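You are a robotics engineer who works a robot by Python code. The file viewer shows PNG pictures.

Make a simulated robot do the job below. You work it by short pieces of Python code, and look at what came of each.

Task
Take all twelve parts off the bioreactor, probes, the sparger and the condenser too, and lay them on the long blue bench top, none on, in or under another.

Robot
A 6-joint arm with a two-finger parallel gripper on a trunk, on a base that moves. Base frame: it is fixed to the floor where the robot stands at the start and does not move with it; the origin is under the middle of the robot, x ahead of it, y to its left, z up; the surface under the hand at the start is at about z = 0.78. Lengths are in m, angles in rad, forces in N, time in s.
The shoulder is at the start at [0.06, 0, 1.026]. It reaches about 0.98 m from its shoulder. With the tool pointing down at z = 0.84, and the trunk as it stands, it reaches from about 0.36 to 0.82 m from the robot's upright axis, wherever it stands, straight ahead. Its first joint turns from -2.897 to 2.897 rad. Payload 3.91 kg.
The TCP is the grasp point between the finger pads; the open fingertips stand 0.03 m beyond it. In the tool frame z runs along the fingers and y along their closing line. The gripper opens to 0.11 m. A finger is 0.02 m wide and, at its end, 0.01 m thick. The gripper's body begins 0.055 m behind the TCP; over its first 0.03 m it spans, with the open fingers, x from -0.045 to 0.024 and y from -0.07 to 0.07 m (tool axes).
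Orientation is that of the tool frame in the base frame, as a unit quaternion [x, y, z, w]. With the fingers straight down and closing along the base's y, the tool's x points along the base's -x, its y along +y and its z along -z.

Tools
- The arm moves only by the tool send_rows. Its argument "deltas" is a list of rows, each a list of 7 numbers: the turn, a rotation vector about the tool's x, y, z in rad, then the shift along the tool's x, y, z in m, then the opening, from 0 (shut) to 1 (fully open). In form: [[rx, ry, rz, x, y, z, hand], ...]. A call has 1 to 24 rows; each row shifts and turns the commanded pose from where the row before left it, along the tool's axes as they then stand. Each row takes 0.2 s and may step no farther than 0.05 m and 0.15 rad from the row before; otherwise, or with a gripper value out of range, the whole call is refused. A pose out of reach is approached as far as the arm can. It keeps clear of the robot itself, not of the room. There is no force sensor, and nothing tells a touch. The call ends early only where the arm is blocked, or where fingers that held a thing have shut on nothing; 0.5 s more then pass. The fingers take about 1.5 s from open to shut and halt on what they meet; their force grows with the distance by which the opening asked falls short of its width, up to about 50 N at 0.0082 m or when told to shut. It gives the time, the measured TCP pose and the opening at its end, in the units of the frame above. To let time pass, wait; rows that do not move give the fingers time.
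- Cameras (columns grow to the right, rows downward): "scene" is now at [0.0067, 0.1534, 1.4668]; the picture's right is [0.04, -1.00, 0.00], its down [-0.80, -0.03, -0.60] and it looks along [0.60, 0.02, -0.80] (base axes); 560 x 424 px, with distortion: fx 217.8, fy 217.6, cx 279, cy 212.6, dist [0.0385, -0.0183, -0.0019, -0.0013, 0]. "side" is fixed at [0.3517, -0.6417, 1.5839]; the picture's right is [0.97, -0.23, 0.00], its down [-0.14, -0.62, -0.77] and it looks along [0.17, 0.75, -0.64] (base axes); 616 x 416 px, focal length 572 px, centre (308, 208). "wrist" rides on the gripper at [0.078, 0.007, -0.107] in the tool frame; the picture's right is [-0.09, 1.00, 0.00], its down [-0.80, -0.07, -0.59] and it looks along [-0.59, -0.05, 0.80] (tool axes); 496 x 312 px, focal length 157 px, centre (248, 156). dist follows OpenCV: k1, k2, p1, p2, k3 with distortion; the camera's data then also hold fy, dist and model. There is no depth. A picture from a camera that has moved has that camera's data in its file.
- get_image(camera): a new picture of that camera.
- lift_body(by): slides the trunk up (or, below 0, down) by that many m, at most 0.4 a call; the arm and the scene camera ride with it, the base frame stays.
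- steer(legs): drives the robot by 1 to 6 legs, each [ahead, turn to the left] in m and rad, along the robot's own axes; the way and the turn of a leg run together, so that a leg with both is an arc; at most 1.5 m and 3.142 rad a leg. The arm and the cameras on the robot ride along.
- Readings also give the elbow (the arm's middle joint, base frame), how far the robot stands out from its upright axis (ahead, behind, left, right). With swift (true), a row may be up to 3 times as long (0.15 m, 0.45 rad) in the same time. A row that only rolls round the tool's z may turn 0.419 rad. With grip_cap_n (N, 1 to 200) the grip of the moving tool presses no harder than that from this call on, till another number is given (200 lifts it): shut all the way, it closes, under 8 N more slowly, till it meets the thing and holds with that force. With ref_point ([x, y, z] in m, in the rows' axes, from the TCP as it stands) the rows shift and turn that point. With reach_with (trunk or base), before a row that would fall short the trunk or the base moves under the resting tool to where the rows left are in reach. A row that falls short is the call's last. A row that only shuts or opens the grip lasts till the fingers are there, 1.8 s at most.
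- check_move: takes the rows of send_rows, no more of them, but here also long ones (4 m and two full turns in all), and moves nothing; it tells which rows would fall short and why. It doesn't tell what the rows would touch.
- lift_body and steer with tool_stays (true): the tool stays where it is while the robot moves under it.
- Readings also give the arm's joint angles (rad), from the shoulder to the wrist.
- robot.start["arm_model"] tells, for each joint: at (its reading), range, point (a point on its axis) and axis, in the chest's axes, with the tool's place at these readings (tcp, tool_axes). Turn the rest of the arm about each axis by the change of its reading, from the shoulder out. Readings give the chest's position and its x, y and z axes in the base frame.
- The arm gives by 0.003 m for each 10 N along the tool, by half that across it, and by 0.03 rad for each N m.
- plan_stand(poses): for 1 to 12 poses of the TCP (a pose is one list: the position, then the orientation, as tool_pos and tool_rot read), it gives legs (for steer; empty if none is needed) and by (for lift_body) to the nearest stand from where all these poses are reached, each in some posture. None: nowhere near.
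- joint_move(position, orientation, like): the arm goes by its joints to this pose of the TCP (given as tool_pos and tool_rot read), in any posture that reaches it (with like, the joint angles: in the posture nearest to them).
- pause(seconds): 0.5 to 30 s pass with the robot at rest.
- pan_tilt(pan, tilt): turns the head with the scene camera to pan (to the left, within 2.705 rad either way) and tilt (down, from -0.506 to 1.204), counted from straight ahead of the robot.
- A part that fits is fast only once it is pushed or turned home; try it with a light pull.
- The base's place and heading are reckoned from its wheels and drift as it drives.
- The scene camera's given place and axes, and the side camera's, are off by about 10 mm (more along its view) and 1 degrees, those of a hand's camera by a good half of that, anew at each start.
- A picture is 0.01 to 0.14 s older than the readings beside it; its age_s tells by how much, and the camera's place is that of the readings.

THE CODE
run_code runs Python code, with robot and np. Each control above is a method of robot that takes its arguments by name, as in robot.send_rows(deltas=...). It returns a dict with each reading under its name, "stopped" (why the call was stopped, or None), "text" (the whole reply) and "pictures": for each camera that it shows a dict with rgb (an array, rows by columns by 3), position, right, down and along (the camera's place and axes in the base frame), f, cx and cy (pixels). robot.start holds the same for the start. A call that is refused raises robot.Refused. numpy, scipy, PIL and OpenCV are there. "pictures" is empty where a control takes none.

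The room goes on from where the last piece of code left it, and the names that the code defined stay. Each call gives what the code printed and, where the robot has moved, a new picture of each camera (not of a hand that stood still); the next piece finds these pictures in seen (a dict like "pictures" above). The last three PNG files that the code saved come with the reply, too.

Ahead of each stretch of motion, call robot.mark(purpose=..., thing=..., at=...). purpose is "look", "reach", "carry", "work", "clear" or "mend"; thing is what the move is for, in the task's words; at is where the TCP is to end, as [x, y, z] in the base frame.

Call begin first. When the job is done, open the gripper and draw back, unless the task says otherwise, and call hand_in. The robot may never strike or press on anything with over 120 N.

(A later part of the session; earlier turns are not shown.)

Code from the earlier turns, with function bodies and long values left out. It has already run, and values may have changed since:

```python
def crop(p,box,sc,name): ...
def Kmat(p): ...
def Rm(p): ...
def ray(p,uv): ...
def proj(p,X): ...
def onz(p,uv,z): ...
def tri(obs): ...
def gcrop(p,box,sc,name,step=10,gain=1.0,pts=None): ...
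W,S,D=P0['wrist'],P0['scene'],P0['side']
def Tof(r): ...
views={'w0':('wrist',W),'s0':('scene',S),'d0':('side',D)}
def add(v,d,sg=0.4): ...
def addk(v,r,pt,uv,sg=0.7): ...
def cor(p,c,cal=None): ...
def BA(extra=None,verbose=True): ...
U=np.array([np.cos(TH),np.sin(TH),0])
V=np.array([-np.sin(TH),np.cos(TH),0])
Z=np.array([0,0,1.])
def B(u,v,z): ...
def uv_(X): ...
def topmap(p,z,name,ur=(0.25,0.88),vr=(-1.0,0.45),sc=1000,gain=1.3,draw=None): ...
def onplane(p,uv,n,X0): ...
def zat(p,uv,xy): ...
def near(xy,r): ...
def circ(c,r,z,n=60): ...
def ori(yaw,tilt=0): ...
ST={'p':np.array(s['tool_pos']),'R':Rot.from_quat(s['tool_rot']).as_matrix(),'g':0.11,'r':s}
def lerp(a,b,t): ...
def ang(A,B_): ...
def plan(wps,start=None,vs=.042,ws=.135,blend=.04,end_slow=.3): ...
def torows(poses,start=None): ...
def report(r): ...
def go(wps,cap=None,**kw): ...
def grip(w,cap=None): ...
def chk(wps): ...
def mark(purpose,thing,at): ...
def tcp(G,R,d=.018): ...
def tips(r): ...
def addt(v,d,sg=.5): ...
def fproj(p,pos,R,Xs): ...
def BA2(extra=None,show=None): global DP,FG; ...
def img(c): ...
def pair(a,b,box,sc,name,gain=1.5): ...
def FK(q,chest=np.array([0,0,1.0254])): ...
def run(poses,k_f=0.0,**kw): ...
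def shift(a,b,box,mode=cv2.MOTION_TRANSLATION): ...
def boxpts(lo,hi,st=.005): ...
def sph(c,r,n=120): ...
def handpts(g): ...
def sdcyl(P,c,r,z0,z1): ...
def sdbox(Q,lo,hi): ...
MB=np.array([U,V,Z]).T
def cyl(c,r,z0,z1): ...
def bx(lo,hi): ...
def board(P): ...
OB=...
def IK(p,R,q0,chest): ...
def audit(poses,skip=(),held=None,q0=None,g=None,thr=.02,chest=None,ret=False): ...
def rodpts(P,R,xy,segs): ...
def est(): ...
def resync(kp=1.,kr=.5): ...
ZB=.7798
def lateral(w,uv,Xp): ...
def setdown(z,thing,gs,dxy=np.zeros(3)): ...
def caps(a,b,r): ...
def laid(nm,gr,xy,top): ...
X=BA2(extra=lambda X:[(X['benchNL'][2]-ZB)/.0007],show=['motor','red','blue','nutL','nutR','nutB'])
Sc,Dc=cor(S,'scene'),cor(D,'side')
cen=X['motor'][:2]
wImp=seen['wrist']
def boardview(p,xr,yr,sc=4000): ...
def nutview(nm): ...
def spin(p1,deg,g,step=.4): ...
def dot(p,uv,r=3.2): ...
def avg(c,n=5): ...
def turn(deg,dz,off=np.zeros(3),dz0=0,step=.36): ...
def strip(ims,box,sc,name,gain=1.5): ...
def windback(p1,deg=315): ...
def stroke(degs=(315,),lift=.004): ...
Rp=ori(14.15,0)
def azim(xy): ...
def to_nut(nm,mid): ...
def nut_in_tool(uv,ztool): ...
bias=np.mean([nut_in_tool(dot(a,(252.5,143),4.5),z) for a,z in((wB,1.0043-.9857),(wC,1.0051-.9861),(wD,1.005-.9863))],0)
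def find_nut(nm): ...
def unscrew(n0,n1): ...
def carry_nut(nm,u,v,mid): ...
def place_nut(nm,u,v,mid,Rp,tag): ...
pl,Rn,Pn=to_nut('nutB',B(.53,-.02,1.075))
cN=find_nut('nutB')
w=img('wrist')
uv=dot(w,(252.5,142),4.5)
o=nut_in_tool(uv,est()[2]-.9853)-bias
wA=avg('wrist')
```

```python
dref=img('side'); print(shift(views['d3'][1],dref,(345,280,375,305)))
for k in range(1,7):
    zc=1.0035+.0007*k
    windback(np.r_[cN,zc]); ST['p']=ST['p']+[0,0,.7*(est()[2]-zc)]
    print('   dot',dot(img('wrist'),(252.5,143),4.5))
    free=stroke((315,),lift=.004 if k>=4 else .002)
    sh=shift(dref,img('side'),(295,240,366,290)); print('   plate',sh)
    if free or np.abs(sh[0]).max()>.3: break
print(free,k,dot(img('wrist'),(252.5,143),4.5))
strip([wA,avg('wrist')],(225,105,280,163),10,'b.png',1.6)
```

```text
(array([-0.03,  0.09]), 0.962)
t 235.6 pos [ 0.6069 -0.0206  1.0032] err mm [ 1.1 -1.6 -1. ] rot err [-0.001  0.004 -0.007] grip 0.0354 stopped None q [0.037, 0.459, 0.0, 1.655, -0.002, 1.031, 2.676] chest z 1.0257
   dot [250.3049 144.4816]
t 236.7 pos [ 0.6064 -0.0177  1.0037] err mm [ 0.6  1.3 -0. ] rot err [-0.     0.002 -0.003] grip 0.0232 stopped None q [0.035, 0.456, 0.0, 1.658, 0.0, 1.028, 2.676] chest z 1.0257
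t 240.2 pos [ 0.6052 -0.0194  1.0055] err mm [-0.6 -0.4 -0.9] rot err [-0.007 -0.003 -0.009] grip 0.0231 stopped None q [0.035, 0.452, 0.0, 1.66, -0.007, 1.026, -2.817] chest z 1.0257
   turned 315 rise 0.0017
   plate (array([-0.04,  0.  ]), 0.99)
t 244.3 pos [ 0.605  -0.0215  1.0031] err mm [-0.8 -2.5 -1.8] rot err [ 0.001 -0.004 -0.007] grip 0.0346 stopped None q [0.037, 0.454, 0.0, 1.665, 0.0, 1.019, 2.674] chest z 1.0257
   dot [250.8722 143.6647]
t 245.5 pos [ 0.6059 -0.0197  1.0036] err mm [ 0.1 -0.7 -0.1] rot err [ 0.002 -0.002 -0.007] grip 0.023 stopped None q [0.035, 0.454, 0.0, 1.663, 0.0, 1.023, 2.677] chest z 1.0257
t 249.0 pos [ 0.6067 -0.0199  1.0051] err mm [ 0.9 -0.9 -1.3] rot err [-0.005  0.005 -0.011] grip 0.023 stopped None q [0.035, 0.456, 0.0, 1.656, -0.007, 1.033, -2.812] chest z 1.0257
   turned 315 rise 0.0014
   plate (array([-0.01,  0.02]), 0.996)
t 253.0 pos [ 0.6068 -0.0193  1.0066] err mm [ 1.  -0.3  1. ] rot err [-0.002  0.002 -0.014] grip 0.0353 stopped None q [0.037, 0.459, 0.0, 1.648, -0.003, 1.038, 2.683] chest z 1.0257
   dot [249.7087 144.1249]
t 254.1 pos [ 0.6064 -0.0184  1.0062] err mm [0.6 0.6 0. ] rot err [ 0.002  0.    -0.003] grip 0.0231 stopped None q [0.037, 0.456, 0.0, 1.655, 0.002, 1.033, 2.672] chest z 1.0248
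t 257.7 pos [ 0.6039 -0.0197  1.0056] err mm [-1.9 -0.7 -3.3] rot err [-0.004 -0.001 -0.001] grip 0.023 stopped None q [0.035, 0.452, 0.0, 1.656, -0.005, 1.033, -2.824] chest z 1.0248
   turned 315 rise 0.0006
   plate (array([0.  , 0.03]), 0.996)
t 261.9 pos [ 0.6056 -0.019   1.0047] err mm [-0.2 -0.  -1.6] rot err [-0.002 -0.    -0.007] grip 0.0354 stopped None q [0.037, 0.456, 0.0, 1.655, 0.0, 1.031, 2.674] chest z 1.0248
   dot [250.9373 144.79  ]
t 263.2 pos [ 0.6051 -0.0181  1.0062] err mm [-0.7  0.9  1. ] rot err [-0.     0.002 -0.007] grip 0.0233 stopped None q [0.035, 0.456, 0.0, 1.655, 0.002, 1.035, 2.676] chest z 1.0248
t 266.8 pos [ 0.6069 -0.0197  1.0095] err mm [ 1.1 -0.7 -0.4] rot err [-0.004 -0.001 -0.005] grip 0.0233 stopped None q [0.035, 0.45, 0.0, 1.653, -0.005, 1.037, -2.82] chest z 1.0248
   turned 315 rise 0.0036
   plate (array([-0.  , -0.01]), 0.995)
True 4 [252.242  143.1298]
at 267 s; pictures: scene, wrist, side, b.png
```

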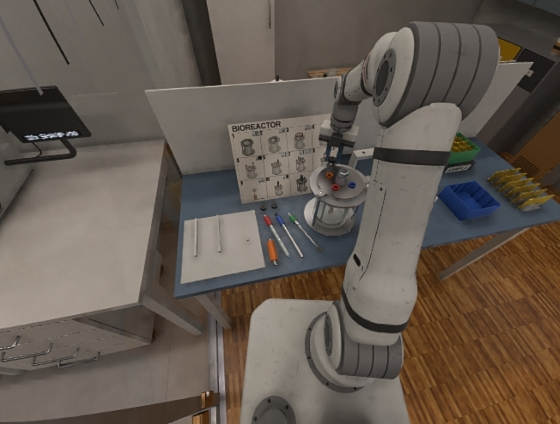

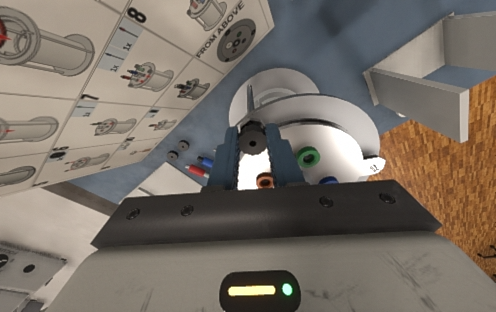

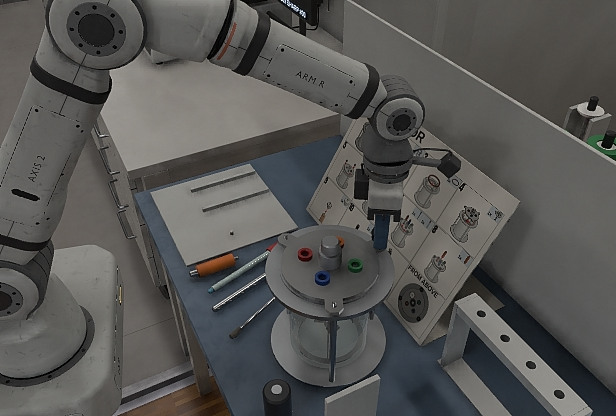

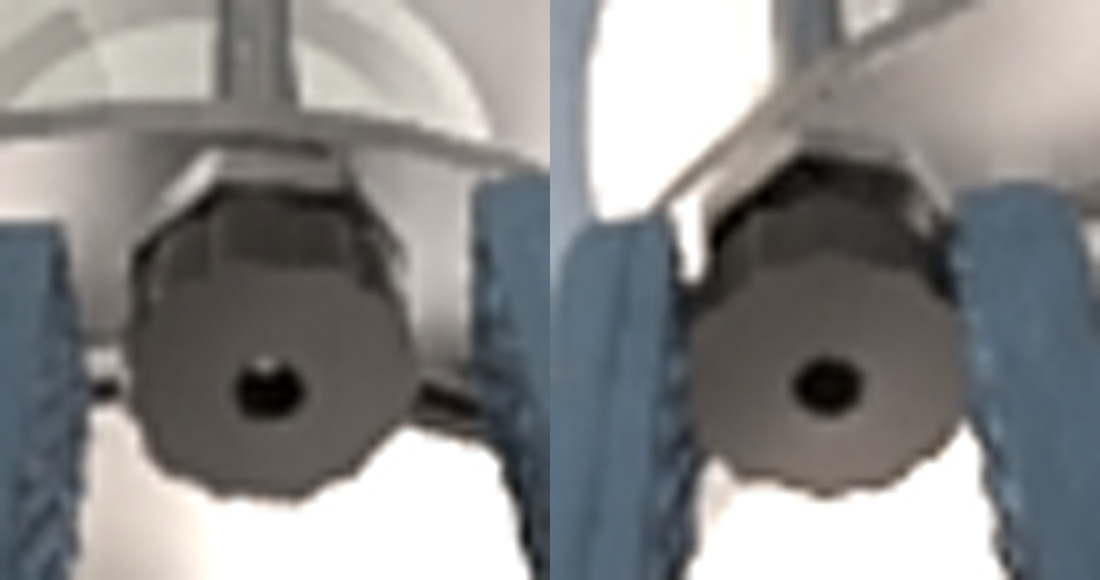

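```python
b2={c:seen[c] for c in('side','wrist')}; e1=est()
go([(ST['p']+[0,0,.005],None,None)],vs=.006); print(est()-e1)
w=img('wrist'); print(shift(b2['wrist'],w,(244,135,260,153)),shift(dref,img('side'),(295,240,366,290)))
pair(b2['wrist'],w,(225,100,280,163),10,'b.png',1.6)
```

```text
t 267.7 pos [ 0.6065 -0.0209  1.015 ] err mm [ 0.7 -1.9  0.1] rot err [-0.004 -0.001 -0.005] grip 0.0233 stopped None q [0.035, 0.445, 0.0, 1.644, -0.005, 1.051, -2.817] chest z 1.0248
[ 0.     -0.0006  0.0056]
(array([0.03, 0.01]), 0.996) (array([ 0.01, -0.  ]), 0.993)
at 268 s; pictures: scene, wrist, side, b.png
```

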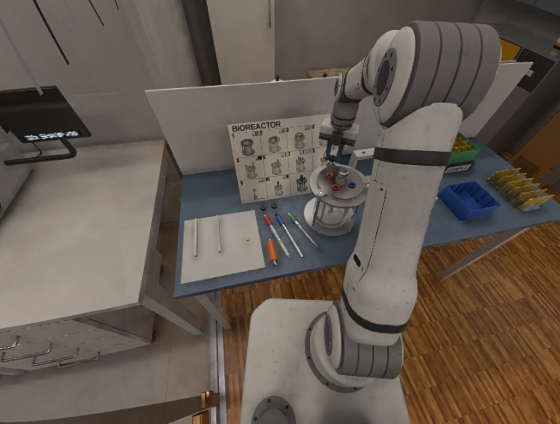

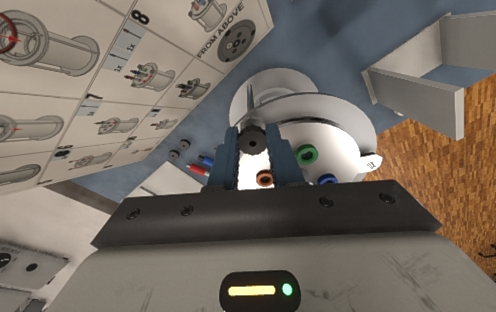

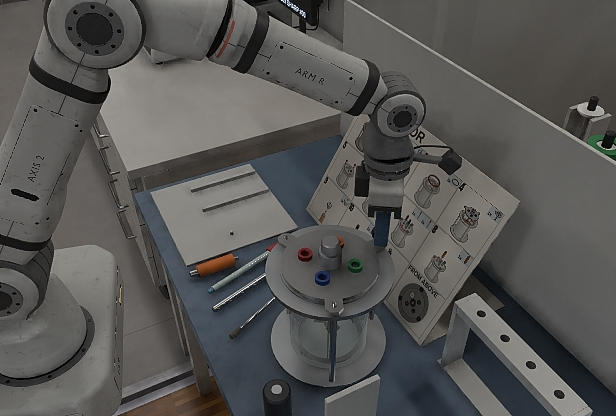

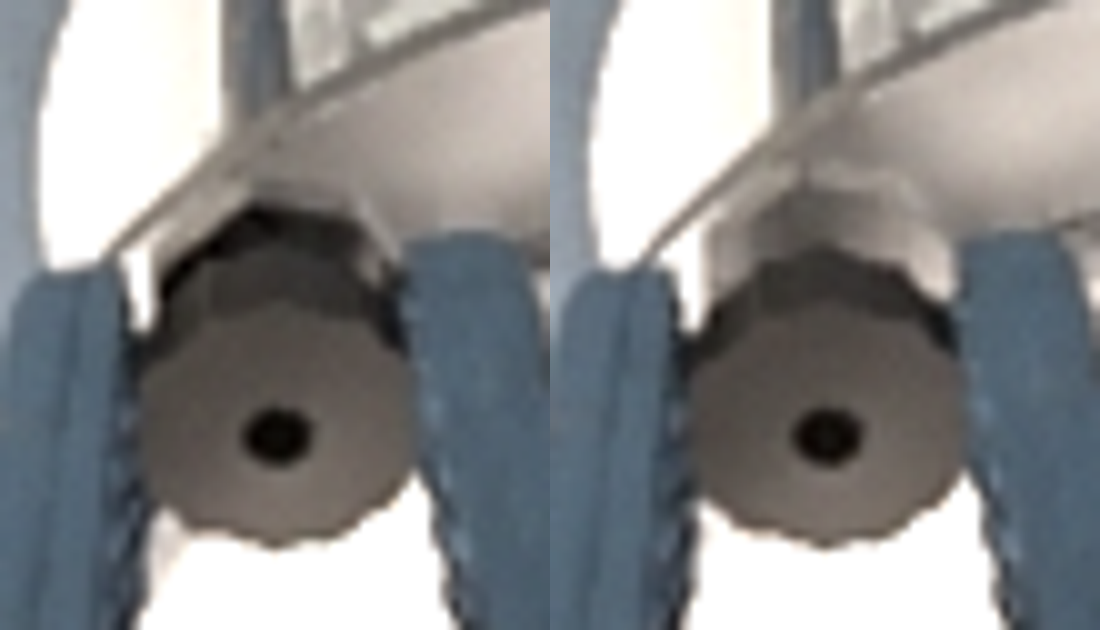

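```python
resync(1,.5); OB['nutB']=cyl(X['nutB'],.012,.95,.98)
Rp3=ori(26,0); Pq=B(.58,-.008,ZB+.031); p=ST['p']; y0=azim(X['nutB'])+162
pl=plan([(p+[0,0,.04],ori(y0-8,0),None,.02),(B(.56,.02,1.04),ori(60,0),None,.05),(Pq-.005*U+.012*V+[0,0,.10],Rp3,None,.03),(Pq+[0,0,.02],None,None)],ws=.147)
audit(pl+[(Pq,Rp3,.03)],g=.032,thr=.025)
```

```text
21 rows; clear: [(('fing', 'bench'), (0.4), 20), (('fing', 'nut2'), (3.8), 20), (('body', 'reactor'), (18.7), 19), (('cam', 'reactor'), (20.2), 19), (('fing', 'nutB'), (21.2), 0), (('fing', 'board'), (22.9), 20)]
  ik err 0.0000 qmin [-0.3   0.33  0.    1.6  -0.    0.58 -2.82] qmax [ 0.04  0.71  0.    1.86  0.    1.14 -0.18] maxstep [0.03 0.07 0.   0.03 0.   0.08 0.18]
at 268 s; pictures: none, as the robot has not moved
```

```python
Pq=B(.58,-.011,ZB+.031)
pl=plan([(p+[0,0,.04],ori(y0-8,0),None,.02),(B(.56,.02,1.04),ori(60,0),None,.05),(Pq-.005*U+.012*V+[0,0,.10],Rp3,None,.03),(Pq+[0,0,.02],None,None)],ws=.147)
mark('carry','thumb nut',Pq)
run(pl); e=Pq-est(); print(e); assert np.abs(e[:2]).max()<.008
setdown(ZB+.031,'thumb nut',(.023,.028,.032),dxy=np.r_[.8*e[:2],0])
OB['nut3']=cyl(est(),.0135,.77,.797); resync(1,.5)
Wi=cor(wImp,'wrist')
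print('hub top',zat(Wi,(59.5,62),cen),'hub end',zat(Wi,(82,74),cen))
def impel(z0,z1,r): return np.vstack([circ(cen,r,z0,40),circ(cen,r,z1,40)])
gcrop(wImp,(0,0,220,200),5,'a.png',gain=1.5,pts=proj(Wi,np.vstack([impel(.815,.835,.025),circ(cen,.1,.787),circ(cen,.052,.797),circ(cen,.062,.797)])))
gcrop(avg('side'),(260,215,400,335),9,'c.png',gain=1.7,pts=proj(Dc,np.vstack([circ(cen,.075,.969),circ(cen,.1,.969),impel(.815,.835,.025)])))
```

```text
t 272.2 pos [0.5656 0.1321 0.8323] err mm [0.5 1.  1.5] rot err [-0.004 -0.001 -0.002] grip 0.0233 stopped None q [-0.255, 0.665, 0.0, 1.857, -0.005, 0.618, -0.192] chest z 1.0248
[-0.0008 -0.0007 -0.0215]
t 273.6 pos [0.5659 0.1333 0.8118] err mm [1.4 2.7 2.5] rot err [-0.002 -0.    -0.01 ] grip 0.0233 stopped None q [-0.257, 0.707, 0.0, 1.857, -0.005, 0.579, -0.183] chest z 1.0259
z 0.811583313239743 aim 0.8108000000000001
t 274.8 pos [0.5665 0.1319 0.8108] err mm [2.  1.3 1.5] rot err [-0.002  0.001 -0.01 ] grip 0.0321 stopped None q [-0.255, 0.709, 0.0, 1.855, -0.003, 0.579, -0.185] chest z 1.0258
hub top (np.float64(0.8359181957776124), np.float64(0.00031475376838991027), np.float64(0.001222134675544601)) hub end (np.float64(0.8207946941452242), np.float64(0.00010750447578736547), np.float64(0.0012778472322813159))
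at 275 s; pictures: scene, wrist, side, b.png, a.png, c.png
```

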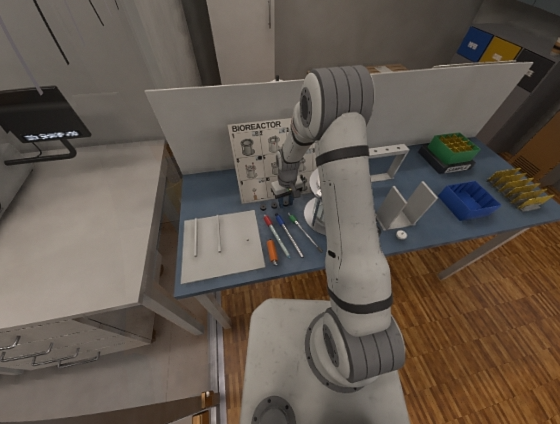

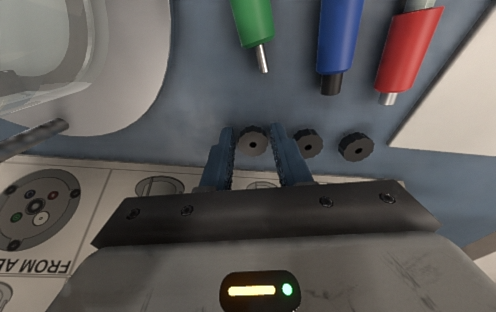

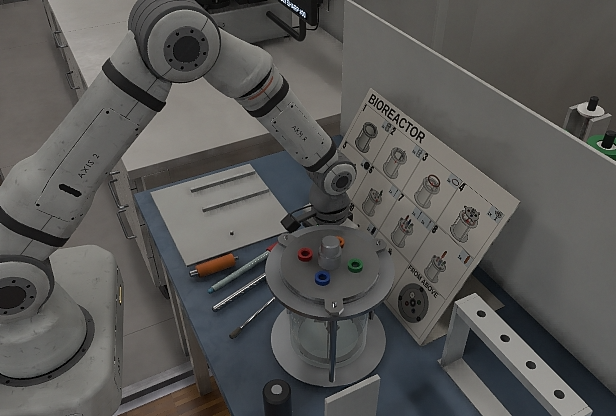

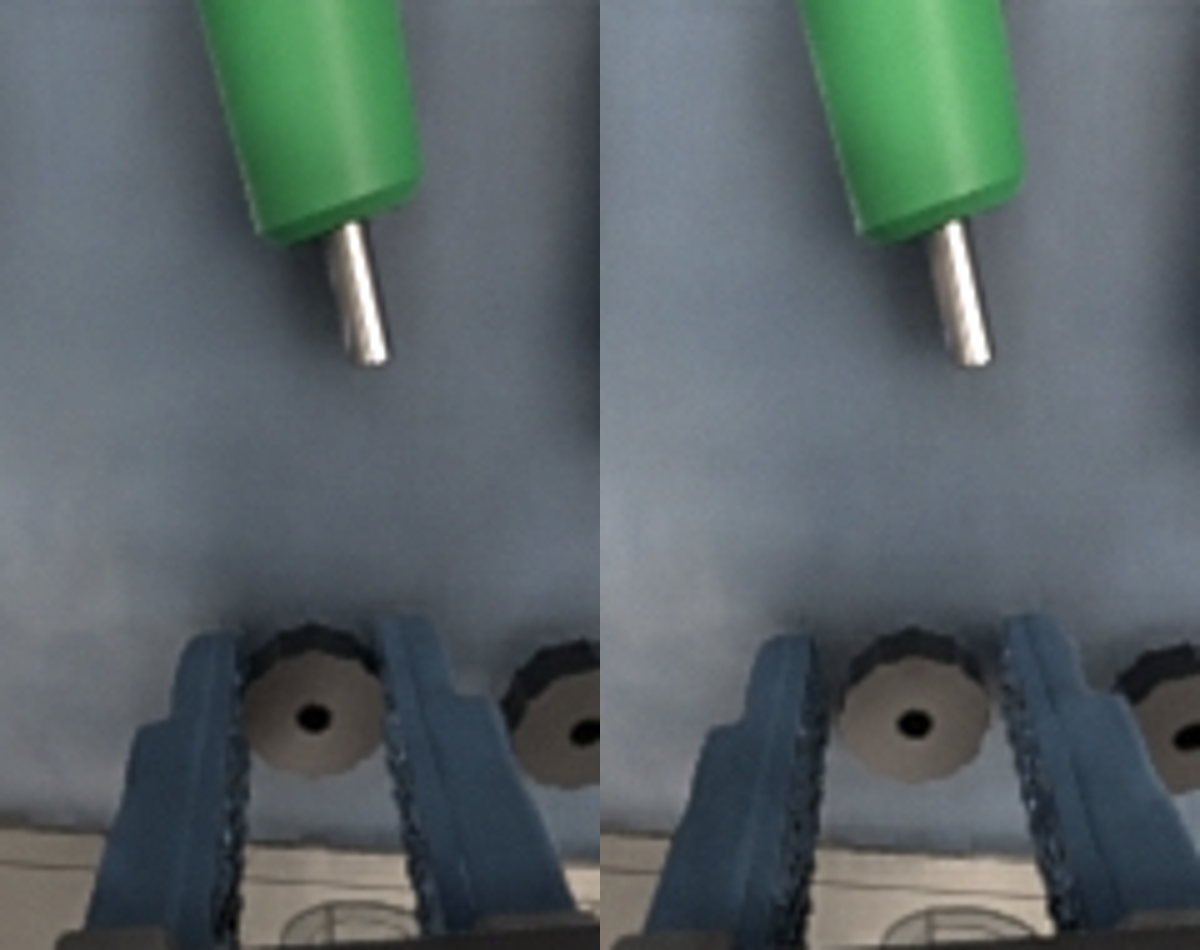

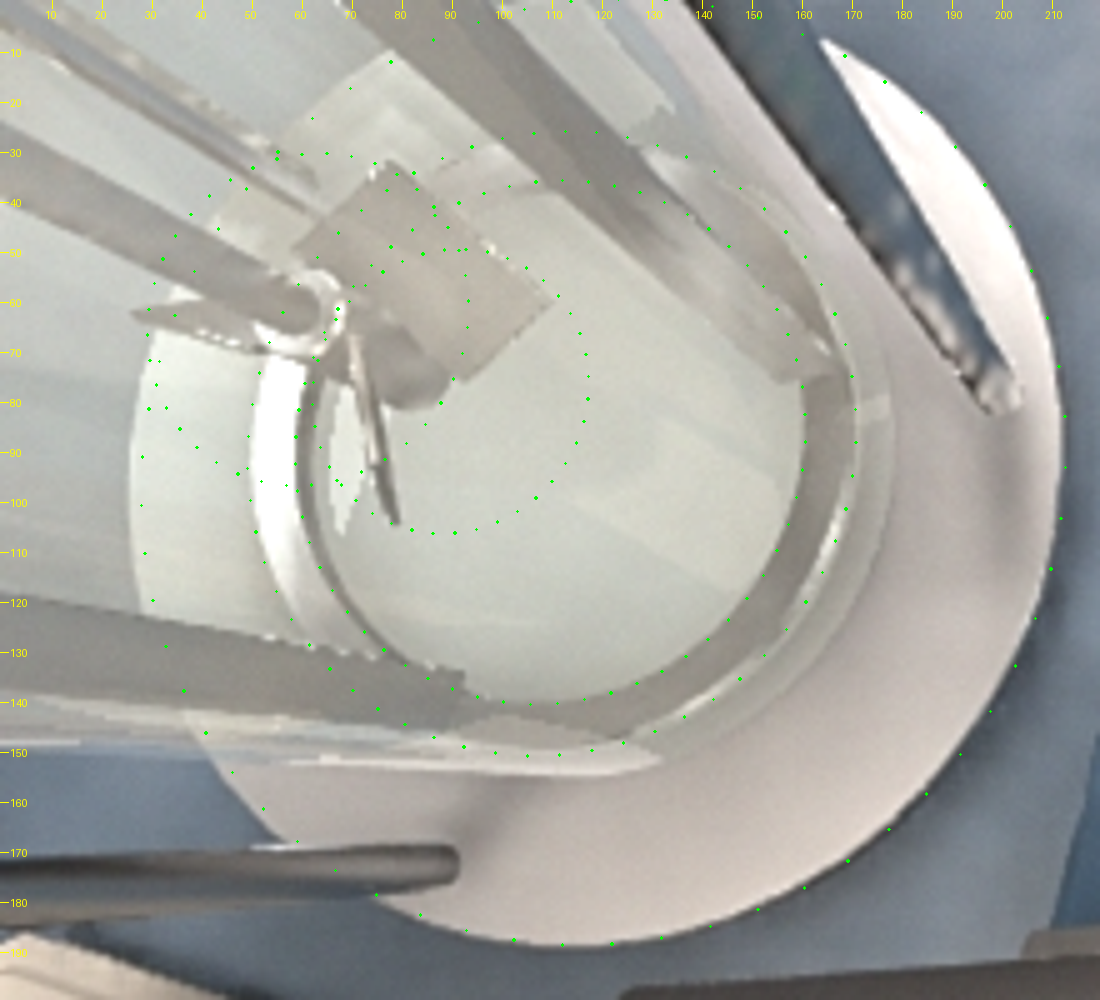

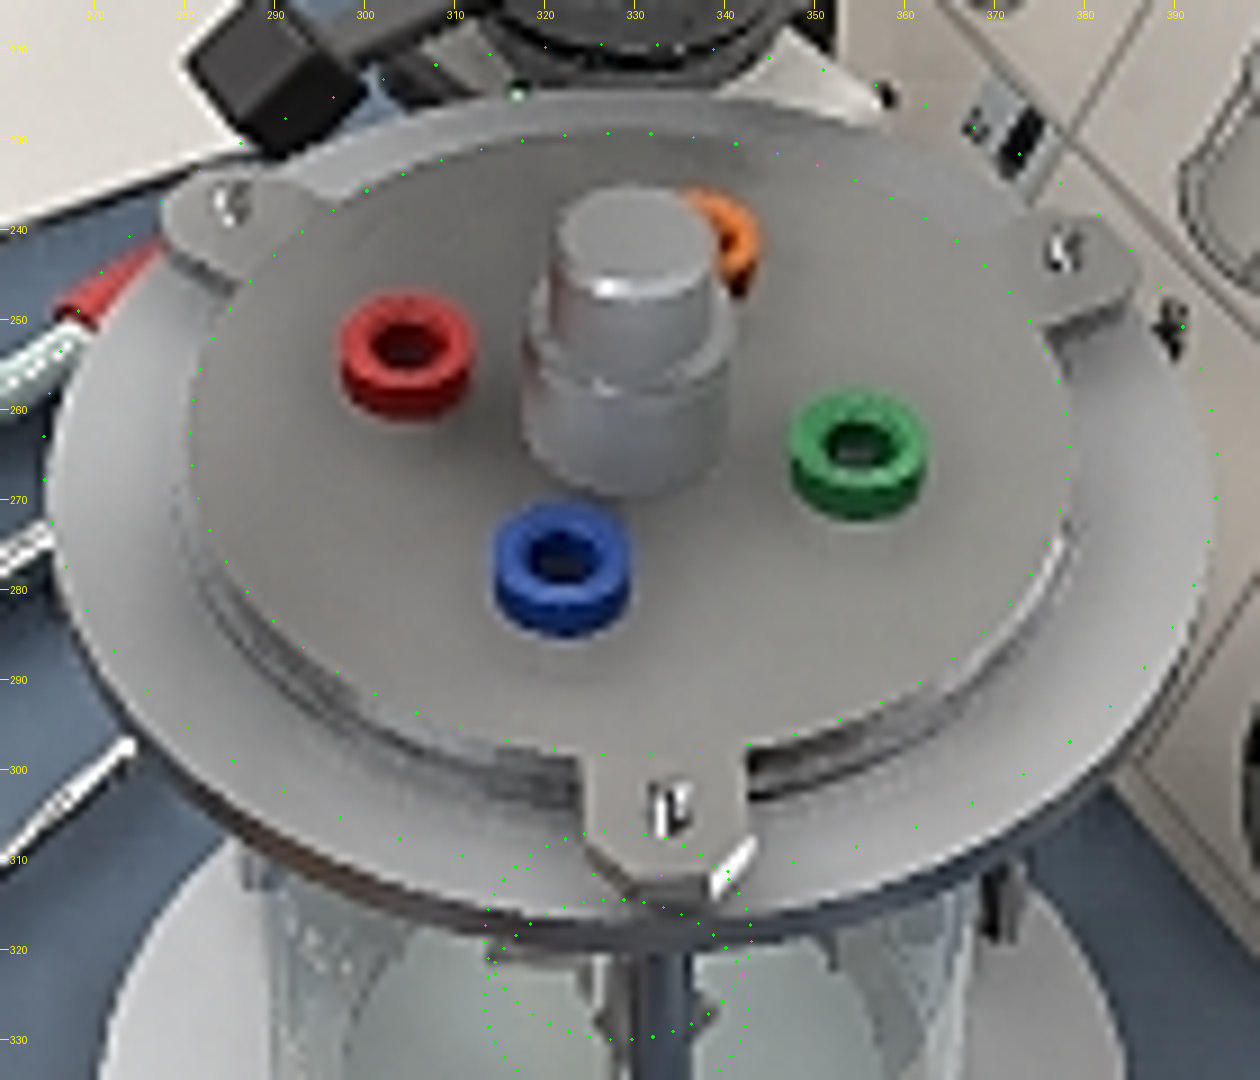

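```python
def pol(P): d=P[:2]-cen; return round(np.linalg.norm(d),4),round(np.degrees(np.arctan2(d[1],d[0])),1)
for z in(.833,.835,.837): print('top',z,[pol(onz(Wi,uv,z)) for uv in((77.5,31.5),(74.3,93),(26,62))])
for z in(.817,.819,.821,.823): print('bot',z,[pol(onz(Wi,uv,z)) for uv in((109.7,59.7),(79,104))])
print([pol(X[k]) for k in('nutB','nutL','nutR')],[pol(onz(Dc,uv,.969)) for uv in((329.3,311.8),(338,311.5),(324.7,307.5),(343,307))])
dS=avg('side')
def PP(r,a,z): return np.r_[cen+r*np.array([np.cos(np.radians(a)),np.sin(np.radians(a))]),z]
tops=[onz(Wi,uv,.835) for uv in((77.5,31.5),(74.3,93),(26,62))]; bots=[onz(Wi,uv,.819) for uv in((109.7,59.7),(79,104))]
print(proj(Dc,np.array(tops+bots)))
gcrop(dS,(305,308,350,340),22,'c.png',gain=2,step=5,pts=proj(Dc,np.array(tops+bots)))
```

```text
top 0.833 [(np.float64(0.0271), np.float64(-168.9)), (np.float64(0.0233), np.float64(54.1)), (np.float64(0.0309), np.float64(-63.9))]
top 0.835 [(np.float64(0.0264), np.float64(-175.2)), (np.float64(0.0252), np.float64(58.5)), (np.float64(0.0276), np.float64(-61.7))]
top 0.837 [(np.float64(0.0261), np.float64(178.2)), (np.float64(0.0272), np.float64(62.2)), (np.float64(0.0243), np.float64(-58.9))]
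bot 0.817 [(np.float64(0.0241), np.float64(156.9)), (np.float64(0.0245), np.float64(17.1))]
bot 0.819 [(np.float64(0.0251), np.float64(151.8)), (np.float64(0.0248), np.float64(22.9))]
bot 0.821 [(np.float64(0.0262), np.float64(147.0)), (np.float64(0.0253), np.float64(28.5))]
bot 0.823 [(np.float64(0.0274), np.float64(142.6)), (np.float64(0.026), np.float64(33.8))]
[(np.float64(0.0882), np.float64(14.0)), (np.float64(0.0883), np.float64(129.2)), (np.float64(0.0879), np.float64(-101.0))] [(np.float64(0.1), np.float64(-105.0)), (np.float64(0.0999), np.float64(-97.9)), (np.float64(0.0925), np.float64(-109.0)), (np.float64(0.0928), np.float64(-92.9))]
[[313.348  322.1241]
 [332.3903 307.3123]
 [339.5384 327.8914]
 [313.8399 321.4283]
 [339.4174 317.5719]]
at 275 s; pictures: c.png
```

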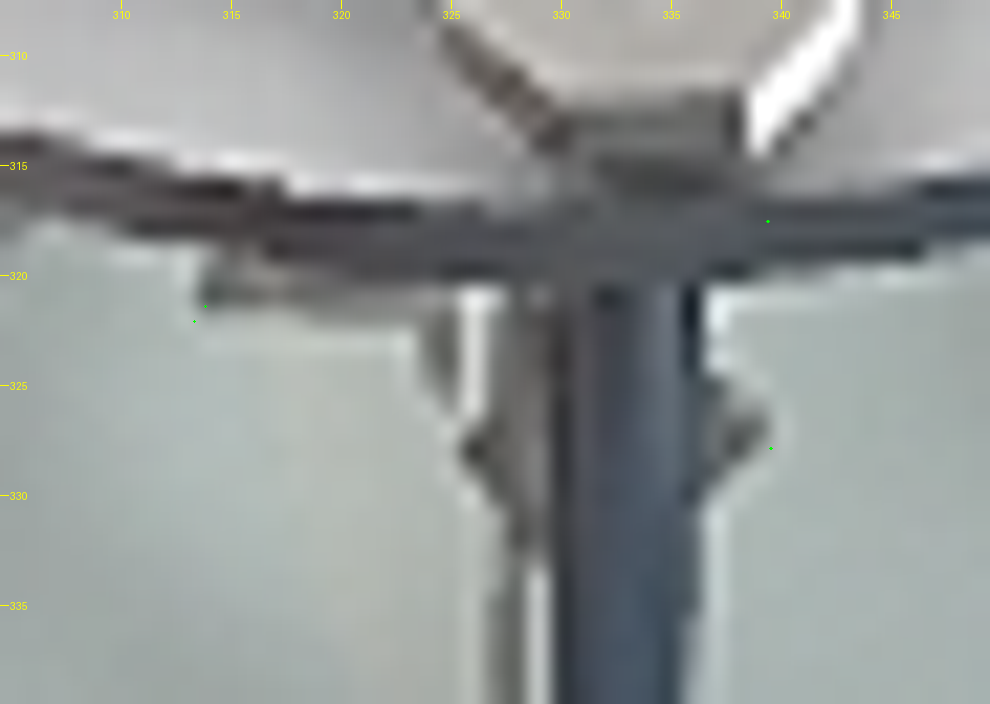

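```python
from scipy.optimize import brentq
lug=np.array([PP(r,a0+da,z) for a0 in(14,129.2,-101.2) for r,da in((.1,3.6),(.1,-3.6),(.0927,8),(.0927,-8)) for z in(.963,.969)])
rim=np.vstack([circ(cen,.075,.963,180),circ(cen,.075,.969,60)])
imp=np.array([PP(.026,a,.836) for a in(181.5,61.5,-58.5)]+[PP(.026,a,.82) for a in(147,27,-93)])
com=np.r_[cen,.962]
def dvec(ph,t): return np.array([np.sin(t)*np.cos(np.radians(ph)),np.sin(t)*np.sin(np.radians(ph)),-np.cos(t)])
def rest(ph):
    f=lambda t:(np.vstack([lug,rim])@dvec(ph,t)).max()-(imp@dvec(ph,t)).max()
    t=brentq(f,.5,1.55); return np.degrees(t),((imp-com)@dvec(ph,t)).max()
E=[(ph,)+rest(ph) for ph in range(0,360)]
print([(e[0],round(e[1],1),round(e[2],4)) for i,e in enumerate(E) if e[2]<E[i-1][2] and e[2]<E[(i+1)%360][2]])
print([(e[0],float(round(e[2]*1e3,2))) for e in E[165:225:4]])
```

```text
[(14, np.float64(62.5), np.float64(0.0881)), (84, np.float64(68.1), np.float64(0.0692)), (129, np.float64(62.3), np.float64(0.0879)), (213, np.float64(67.4), np.float64(0.0689)), (259, np.float64(62.6), np.float64(0.0882)), (329, np.float64(67.8), np.float64(0.069))]
[(165, 77.66), (169, 74.67), (173, 71.27), (177, 70.05), (181, 69.89), (185, 69.72), (189, 69.56), (193, 69.5), (197, 69.42), (201, 69.32), (205, 69.19), (209, 69.03), (213, 68.85), (217, 71.73), (221, 74.95)]
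at 275 s; pictures: none, as the robot has not moved
```

```python
Rh=ori(17,-15); cB=cen+[.0012,-.0003]; Ph=tcp(np.r_[cB,.9855],Rh,.0195)
plate=np.vstack([lug,rim[::3],imp,circ(cen,.058,.953,24),circ(cen,.004,.9,4),circ(cen,.004,.86,4)])
def lay_pose(gp,gR,ph=213,t=67.4,psi=22,u=.63,v=.275):
    d=dvec(ph,np.radians(t)); sft=-Z-(-Z@d)*d; sft/=np.linalg.norm(sft); h=np.array([np.cos(np.radians(psi)),np.sin(np.radians(psi)),0])
    M=np.array([h,-Z,np.cross(h,-Z)]).T@np.array([sft,d,np.cross(sft,d)])
    c=PP(.075,ph,.963); return B(u,v,ZB)+M@(gp-c),M@gR,M
Pl,Rl,M=lay_pose(Ph,Rh); print(uv_(Pl),Rl[:,2]); Q=(Pl+(plate-Ph)@M.T)@MB; print(Q.min(0),Q.max(0))
p=ST['p']
pl1=plan([(p+[0,0,.04],None,None,.015),(p+.015*V-.01*U+[0,0,.13],None,.045,.04),(B(.55,-.01,1.07),ori(20,-8),.048,.05),(Ph+[0,0,.075],Rh,None,.025),(Ph+[0,0,.028],None,None)])
q=audit(pl1+[(Ph,Rh,.044)],thr=.02)
heldh=(plate-Ph)@Rh
Rmid=lerp((Ph,Rh,0),(Pl,Rl,0),.35)[1]
pl2=plan([(Ph+[0,0,.185],None,None,.015),(B(.47,.08,1.18),Rmid,None,.08),(B(.56,.28,1.02),Rl,None,.06),(Pl+[0,0,.04],None,None,.02),(Pl,None,None)],start=(Ph,Rh,.033),vs=.035,ws=.09)
Qs=audit(pl2[8:],skip=['plate','boss','boss2','ports','nutL','nutR','nutB'],held=heldh,q0=q,thr=.04,ret=True); print(Qs.round(2))
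```

```text
[0.6232 0.2717 0.8702] [ 0.7114  0.3644 -0.6009]
[0.6228 0.1995 0.7798] [0.7995 0.3777 0.9404]
14 rows; clear: [(('fing', 'ports'), (-3.8), 13), (('fing', 'plate'), (3.2), 13), (('fing', 'nut3'), (3.5), 0), (('fing', 'boss'), (6.6), 13), (('fing', 'nut2'), (7.8), 0), (('fing', 'boss2'), (9.1), 13), (('fing', 'reactor'), (14.2), 13), (('fing', 'bench'), (16.8), 0), (('body', 'reactor'), (17.4), 0), (('cam', 'reactor'), (18.2), 0)]
  ik err 0.0000 qmin [-0.28  0.31  0.    1.68 -0.09  0.58 -0.31] qmax [ 0.05  0.71  0.    1.86 -0.    1.37 -0.11] maxstep [0.08 0.08 0.   0.05 0.02 0.14 0.06]
19 rows; clear: [(('held', 'bench'), (-0.0), 18), (('held', 'board'), (31.5), 17)]
  ik err 0.0000 qmin [-0.86 -0.03  0.    1.65 -2.6   0.24 -0.3 ] qmax [0.05 0.69 0.   2.12 0.07 1.49 3.19] maxstep [0.17 0.29 0.   0.13 0.65 0.27 0.69]
[[ 0.05  0.4   0.    1.78 -0.09  1.22 -0.3 ]
 [-0.12  0.11  0.    1.65  0.02  1.49 -0.15]
 [-0.19  0.06  0.    1.7   0.04  1.42 -0.08]
 [-0.27  0.02  0.    1.75  0.06  1.35 -0.01]
 [-0.35 -0.01  0.    1.8   0.07  1.26  0.07]
 [-0.43 -0.03  0.    1.85  0.06  1.14  0.16]
 [-0.5  -0.03  0.    1.91  0.05  1.    0.24]
 [-0.56 -0.03  0.    1.96  0.02  0.85  0.33]
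 [-0.62 -0.    0.    2.01 -0.03  0.69  0.43]
 [-0.67  0.03  0.    2.05 -0.13  0.54  0.57]
 [-0.73  0.07  0.    2.08 -0.32  0.39  0.79]
 [-0.78  0.13  0.    2.11 -0.7   0.28  1.21]
 [-0.83  0.2   0.    2.12 -1.35  0.24  1.91]
 [-0.86  0.28  0.    2.12 -1.9   0.3   2.48]
 [-0.86  0.38  0.    2.1  -2.17  0.37  2.77]
 [-0.84  0.46  0.    2.07 -2.33  0.41  2.93]
 [-0.81  0.55  0.    2.04 -2.45  0.43  3.03]
 [-0.8   0.62  0.    2.02 -2.54  0.47  3.11]
 [-0.8   0.66  0.    2.01 -2.58  0.5   3.16]
 [-0.8   0.69  0.    2.01 -2.6   0.52  3.19]]
at 275 s; pictures: none, as the robot has not moved
```

```python
del OB['ports']
for i,a in enumerate((59,149,239,329)): OB['port%d'%i]=cyl(PP(.04,a,0),.0115,.96,.976)
SK=['plate','boss','boss2','port0','port1','port2','port3','nutL','nutR','nutB']
for yaw,t0,psi in((20,-30,14),(20,-35,14),(20,-35,20),(24,-32,10)):
    Rh=ori(yaw,t0); Ph=tcp(np.r_[cB,.9865],Rh,.0205); print('-----',yaw,t0,psi)
    Pl,Rl,M=lay_pose(Ph,Rh,psi=psi,u=.628,v=.278)
    q=audit([(Ph,Rh,.044)],thr=.012)
    heldh=(plate-Ph)@Rh; Rmid=lerp((Ph,Rh,0),(Pl,Rl,0),.4)[1]
    pl2=plan([(B(.47,.08,1.18),Rmid,None,.08),(B(.56,.28,1.04),Rl,None,.06),(Pl+[0,0,.04],None,None,.02),(Pl,None,None)],start=(Ph+[0,0,.185],Rh,.033),vs=.035,ws=.09)
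    Qs=audit(pl2,skip=SK,held=heldh,q0=q,thr=.04,ret=True); print(Qs[-1].round(2))
```

```text
----- 20 -30 14
1 rows; clear: [(('fing', 'plate'), (3.8), 0), (('fing', 'port1'), (6.4), 0), (('fing', 'port3'), (6.4), 0), (('fing', 'boss'), (6.5), 0), (('fing', 'boss2'), (9.0), 0), (('fing', 'port2'), (9.7), 0), (('fing', 'port0'), (11.4), 0)]
  ik err 0.0000 qmin [-0.26  0.53  0.    1.62 -0.17  0.58 -0.29] qmax [ 0.    0.71  0.    1.86 -0.    1.49 -0.18] maxstep [0.26 0.18 0.   0.24 0.17 0.91 0.11]
22 rows; clear: [(('held', 'bench'), (-0.0), 21), (('held', 'board'), (34.1), 20)]
  ik err 0.0000 qmin [-0.84  0.06  0.    1.33 -1.74  0.23 -0.34] qmax [0.   0.66 0.   1.95 0.07 1.9  2.38] maxstep [0.07 0.15 0.   0.29 0.25 0.41 0.27]
[-0.79  0.66  0.    1.89 -1.74  0.23  2.38]
----- 20 -35 14
1 rows; clear: [(('fing', 'plate'), (3.5), 0), (('fing', 'port3'), (6.4), 0), (('fing', 'boss'), (6.5), 0), (('fing', 'port1'), (7.0), 0), (('fing', 'boss2'), (9.0), 0), (('fing', 'port2'), (10.4), 0), (('fing', 'port0'), (11.2), 0)]
  ik err 0.0000 qmin [-0.26  0.58  0.    1.57 -0.19  0.58 -0.29] qmax [-0.01  0.71  0.    1.86 -0.    1.58 -0.18] maxstep [0.25 0.13 0.   0.29 0.19 1.   0.1 ]
22 rows; clear: [(('held', 'bench'), (-0.0), 21), (('held', 'board'), (34.1), 20)]
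  ik err 0.0000 qmin [-0.82  0.11  0.    1.29 -1.16  0.18 -0.34] qmax [-0.01  0.66  0.    1.9   0.08  1.98  1.78] maxstep [0.07 0.15 0.   0.28 0.17 0.4  0.19]
[-0.77  0.66  0.    1.84 -1.16  0.18  1.78]
----- 20 -35 20
1 rows; clear: [(('fing', 'plate'), (3.5), 0), (('fing', 'port3'), (6.4), 0), (('fing', 'boss'), (6.5), 0), (('fing', 'port1'), (7.0), 0), (('fing', 'boss2'), (9.0), 0), (('fing', 'port2'), (10.4), 0), (('fing', 'port0'), (11.2), 0)]
  ik err 0.0000 qmin [-0.26  0.58  0.    1.57 -0.19  0.58 -0.29] qmax [-0.01  0.71  0.    1.86 -0.    1.58 -0.18] maxstep [0.25 0.13 0.   0.29 0.19 1.   0.1 ]
22 rows; clear: [(('held', 'bench'), (-0.0), 21), (('held', 'board'), (34.3), 20)]
  ik err 0.0000 qmin [-0.8   0.11  0.    1.29 -1.05  0.11 -0.35] qmax [-0.01  0.65  0.    1.91  0.1   1.98  1.56] maxstep [0.07 0.15 0.   0.28 0.22 0.4  0.22]
[-0.75  0.65  0.    1.85 -1.05  0.11  1.56]
----- 24 -32 10
1 rows; clear: [(('fing', 'plate'), (3.6), 0), (('fing', 'port3'), (4.5), 0), (('fing', 'port1'), (5.5), 0), (('fing', 'boss'), (6.4), 0), (('fing', 'boss2'), (8.9), 0), (('fing', 'port2'), (11.1), 0)]
  ik err 0.0000 qmin [-0.26  0.54  0.    1.61 -0.21  0.58 -0.34] qmax [-0.01  0.71  0.    1.86 -0.    1.51 -0.18] maxstep [0.24 0.17 0.   0.24 0.21 0.93 0.15]
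22 rows; clear: [(('held', 'bench'), (-0.0), 21), (('held', 'board'), (33.7), 21)]
  ik err 0.0000 qmin [-0.86  0.09  0.    1.32 -1.35  0.29 -0.4 ] qmax [-0.01  0.67  0.    1.9   0.03  1.92  2.  ] maxstep [0.07 0.15 0.   0.29 0.19 0.41 0.22]
[-0.81  0.67  0.    1.84 -1.35  0.29  2.  ]
at 275 s; pictures: none, as the robot has not moved
```

```python
Rh=ori(21,-31); Ph=tcp(np.r_[cB,.9868],Rh,.0205); p=ST['p']
pl1=plan([(p+[0,0,.04],None,None,.015),(p+.015*V-.01*U+[0,0,.13],None,.045,.04),(B(.55,-.01,1.07),ori(22,-15),.048,.05),(Ph+[0,0,.075],Rh,None,.025),(Ph+[0,0,.022],None,None)])
audit(pl1)
mark('reach','head plate',Ph)
run(pl1); print(est()-ST['p'])
w=img('wrist'); Wn=cor(w,'wrist')
gcrop(w,(180,70,330,200),7,'a.png',gain=1.,step=5,pts=proj(Wn,np.vstack([circ(cen,.0135,1.010,24),circ(cen,.017,.969,24)]+[PP(.04,a,.976) for a in(59,149,239,329)])))
```

```text
13 rows; clear: [(('fing', 'nut3'), (3.5), 0), (('fing', 'nut2'), (7.8), 0), (('fing', 'boss'), (8.6), 12), (('fing', 'boss2'), (11.0), 11), (('fing', 'bench'), (16.9), 0), (('body', 'reactor'), (17.4), 0), (('cam', 'reactor'), (18.2), 0)]
  ik err 0.0000 qmin [-0.28  0.4   0.    1.54 -0.18  0.58 -0.33] qmax [-0.    0.71  0.    1.86 -0.    1.64 -0.12] maxstep [0.07 0.08 0.   0.08 0.05 0.19 0.06]
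t 277.9 pos [ 0.5273 -0.0371  1.0243] err mm [-1.6 -0.4 -2.1] rot err [-0.002  0.004 -0.003] grip 0.0462 stopped None q [-0.002, 0.511, 0.0, 1.595, -0.185, 1.552, -0.309] chest z 1.0258
[-0.0017 -0.0001 -0.0017]
at 278 s; pictures: scene, wrist, side, a.png
```

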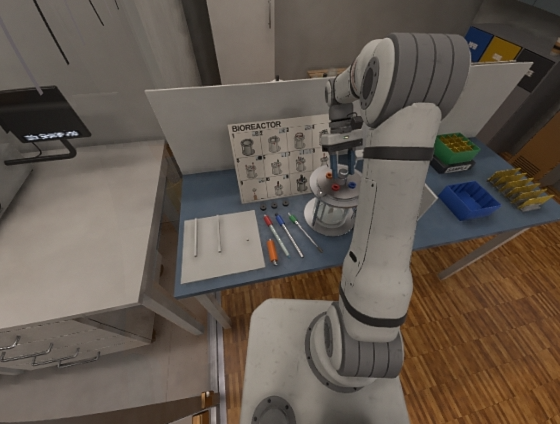

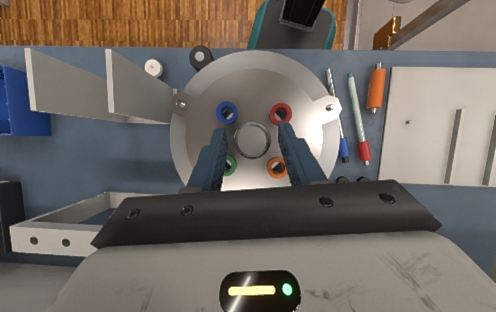

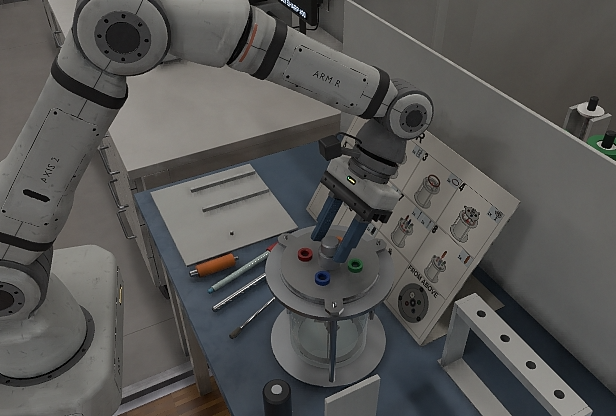

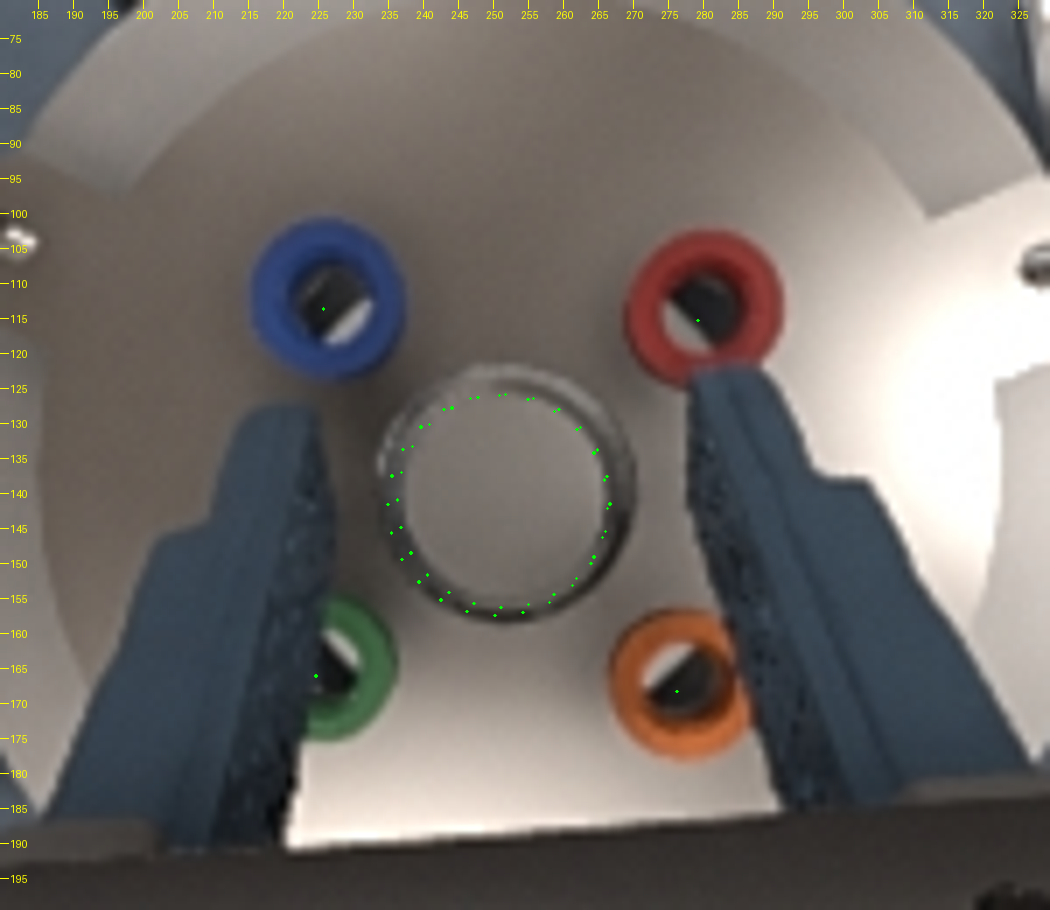

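```python
o=nut_in_tool((251.6,141),0.013); 
tp,tR=Tof(ST['r']); Xh=onz(cor(seen['wrist'],'wrist'),(251.6,141),1.010)-tR@np.r_[bias[:2],0]; print(Xh[:2]-cB)
resync(.7,.5)
Ph=tcp(np.r_[.5*(Xh[:2]+cB),.9868],Rh,.0205)
go([(Ph,Rh,.044)],vs=.014)
grip(0,cap=50); grasp_h=(est(),Tof(ST['r'])[1])
b={c:img(c) for c in('side','wrist')}; wH0=b['wrist']
mark('work','head plate',ST['p']+[0,0,.012])
go([(ST['p']+[0,0,.012],None,None)],vs=.006); print(est()-grasp_h[0])
print(shift(b['side'],img('side'),(290,345,385,385)))
pair(b['side'],img('side'),(260,180,400,395),5,'a.png')
pair(b['wrist'],img('wrist'),(160,40,345,200),4,'b.png',1.1)
```

```text
[-0.0017 -0.0008]
t 279.3 pos [ 0.5281 -0.0373  1.0028] err mm [ 0.  -0.2 -1.6] rot err [-0.002  0.002 -0.003] grip 0.0431 stopped None q [-0.002, 0.534, 0.0, 1.618, -0.185, 1.504, -0.3] chest z 1.0258
t 280.3 pos [ 0.5281 -0.0374  1.0027] err mm [ 0.  -0.3 -1.7] rot err [ 0.001 -0.002 -0.004] grip 0.0351 stopped None q [-0.002, 0.532, 0.0, 1.62, -0.187, 1.499, -0.302] chest z 1.0253
t 282.4 pos [ 0.5262 -0.0379  1.0148] err mm [-1.9 -0.8 -1.6] rot err [-0.    -0.004 -0.001] grip 0.0351 stopped None q [0.0, 0.515, 0.0, 1.614, -0.185, 1.52, -0.307] chest z 1.0253
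[-0.0017 -0.0005  0.0117]
(array([ 0.01, -0.  ]), 0.998)
at 282 s; pictures: scene, wrist, side, a.png, b.png
```

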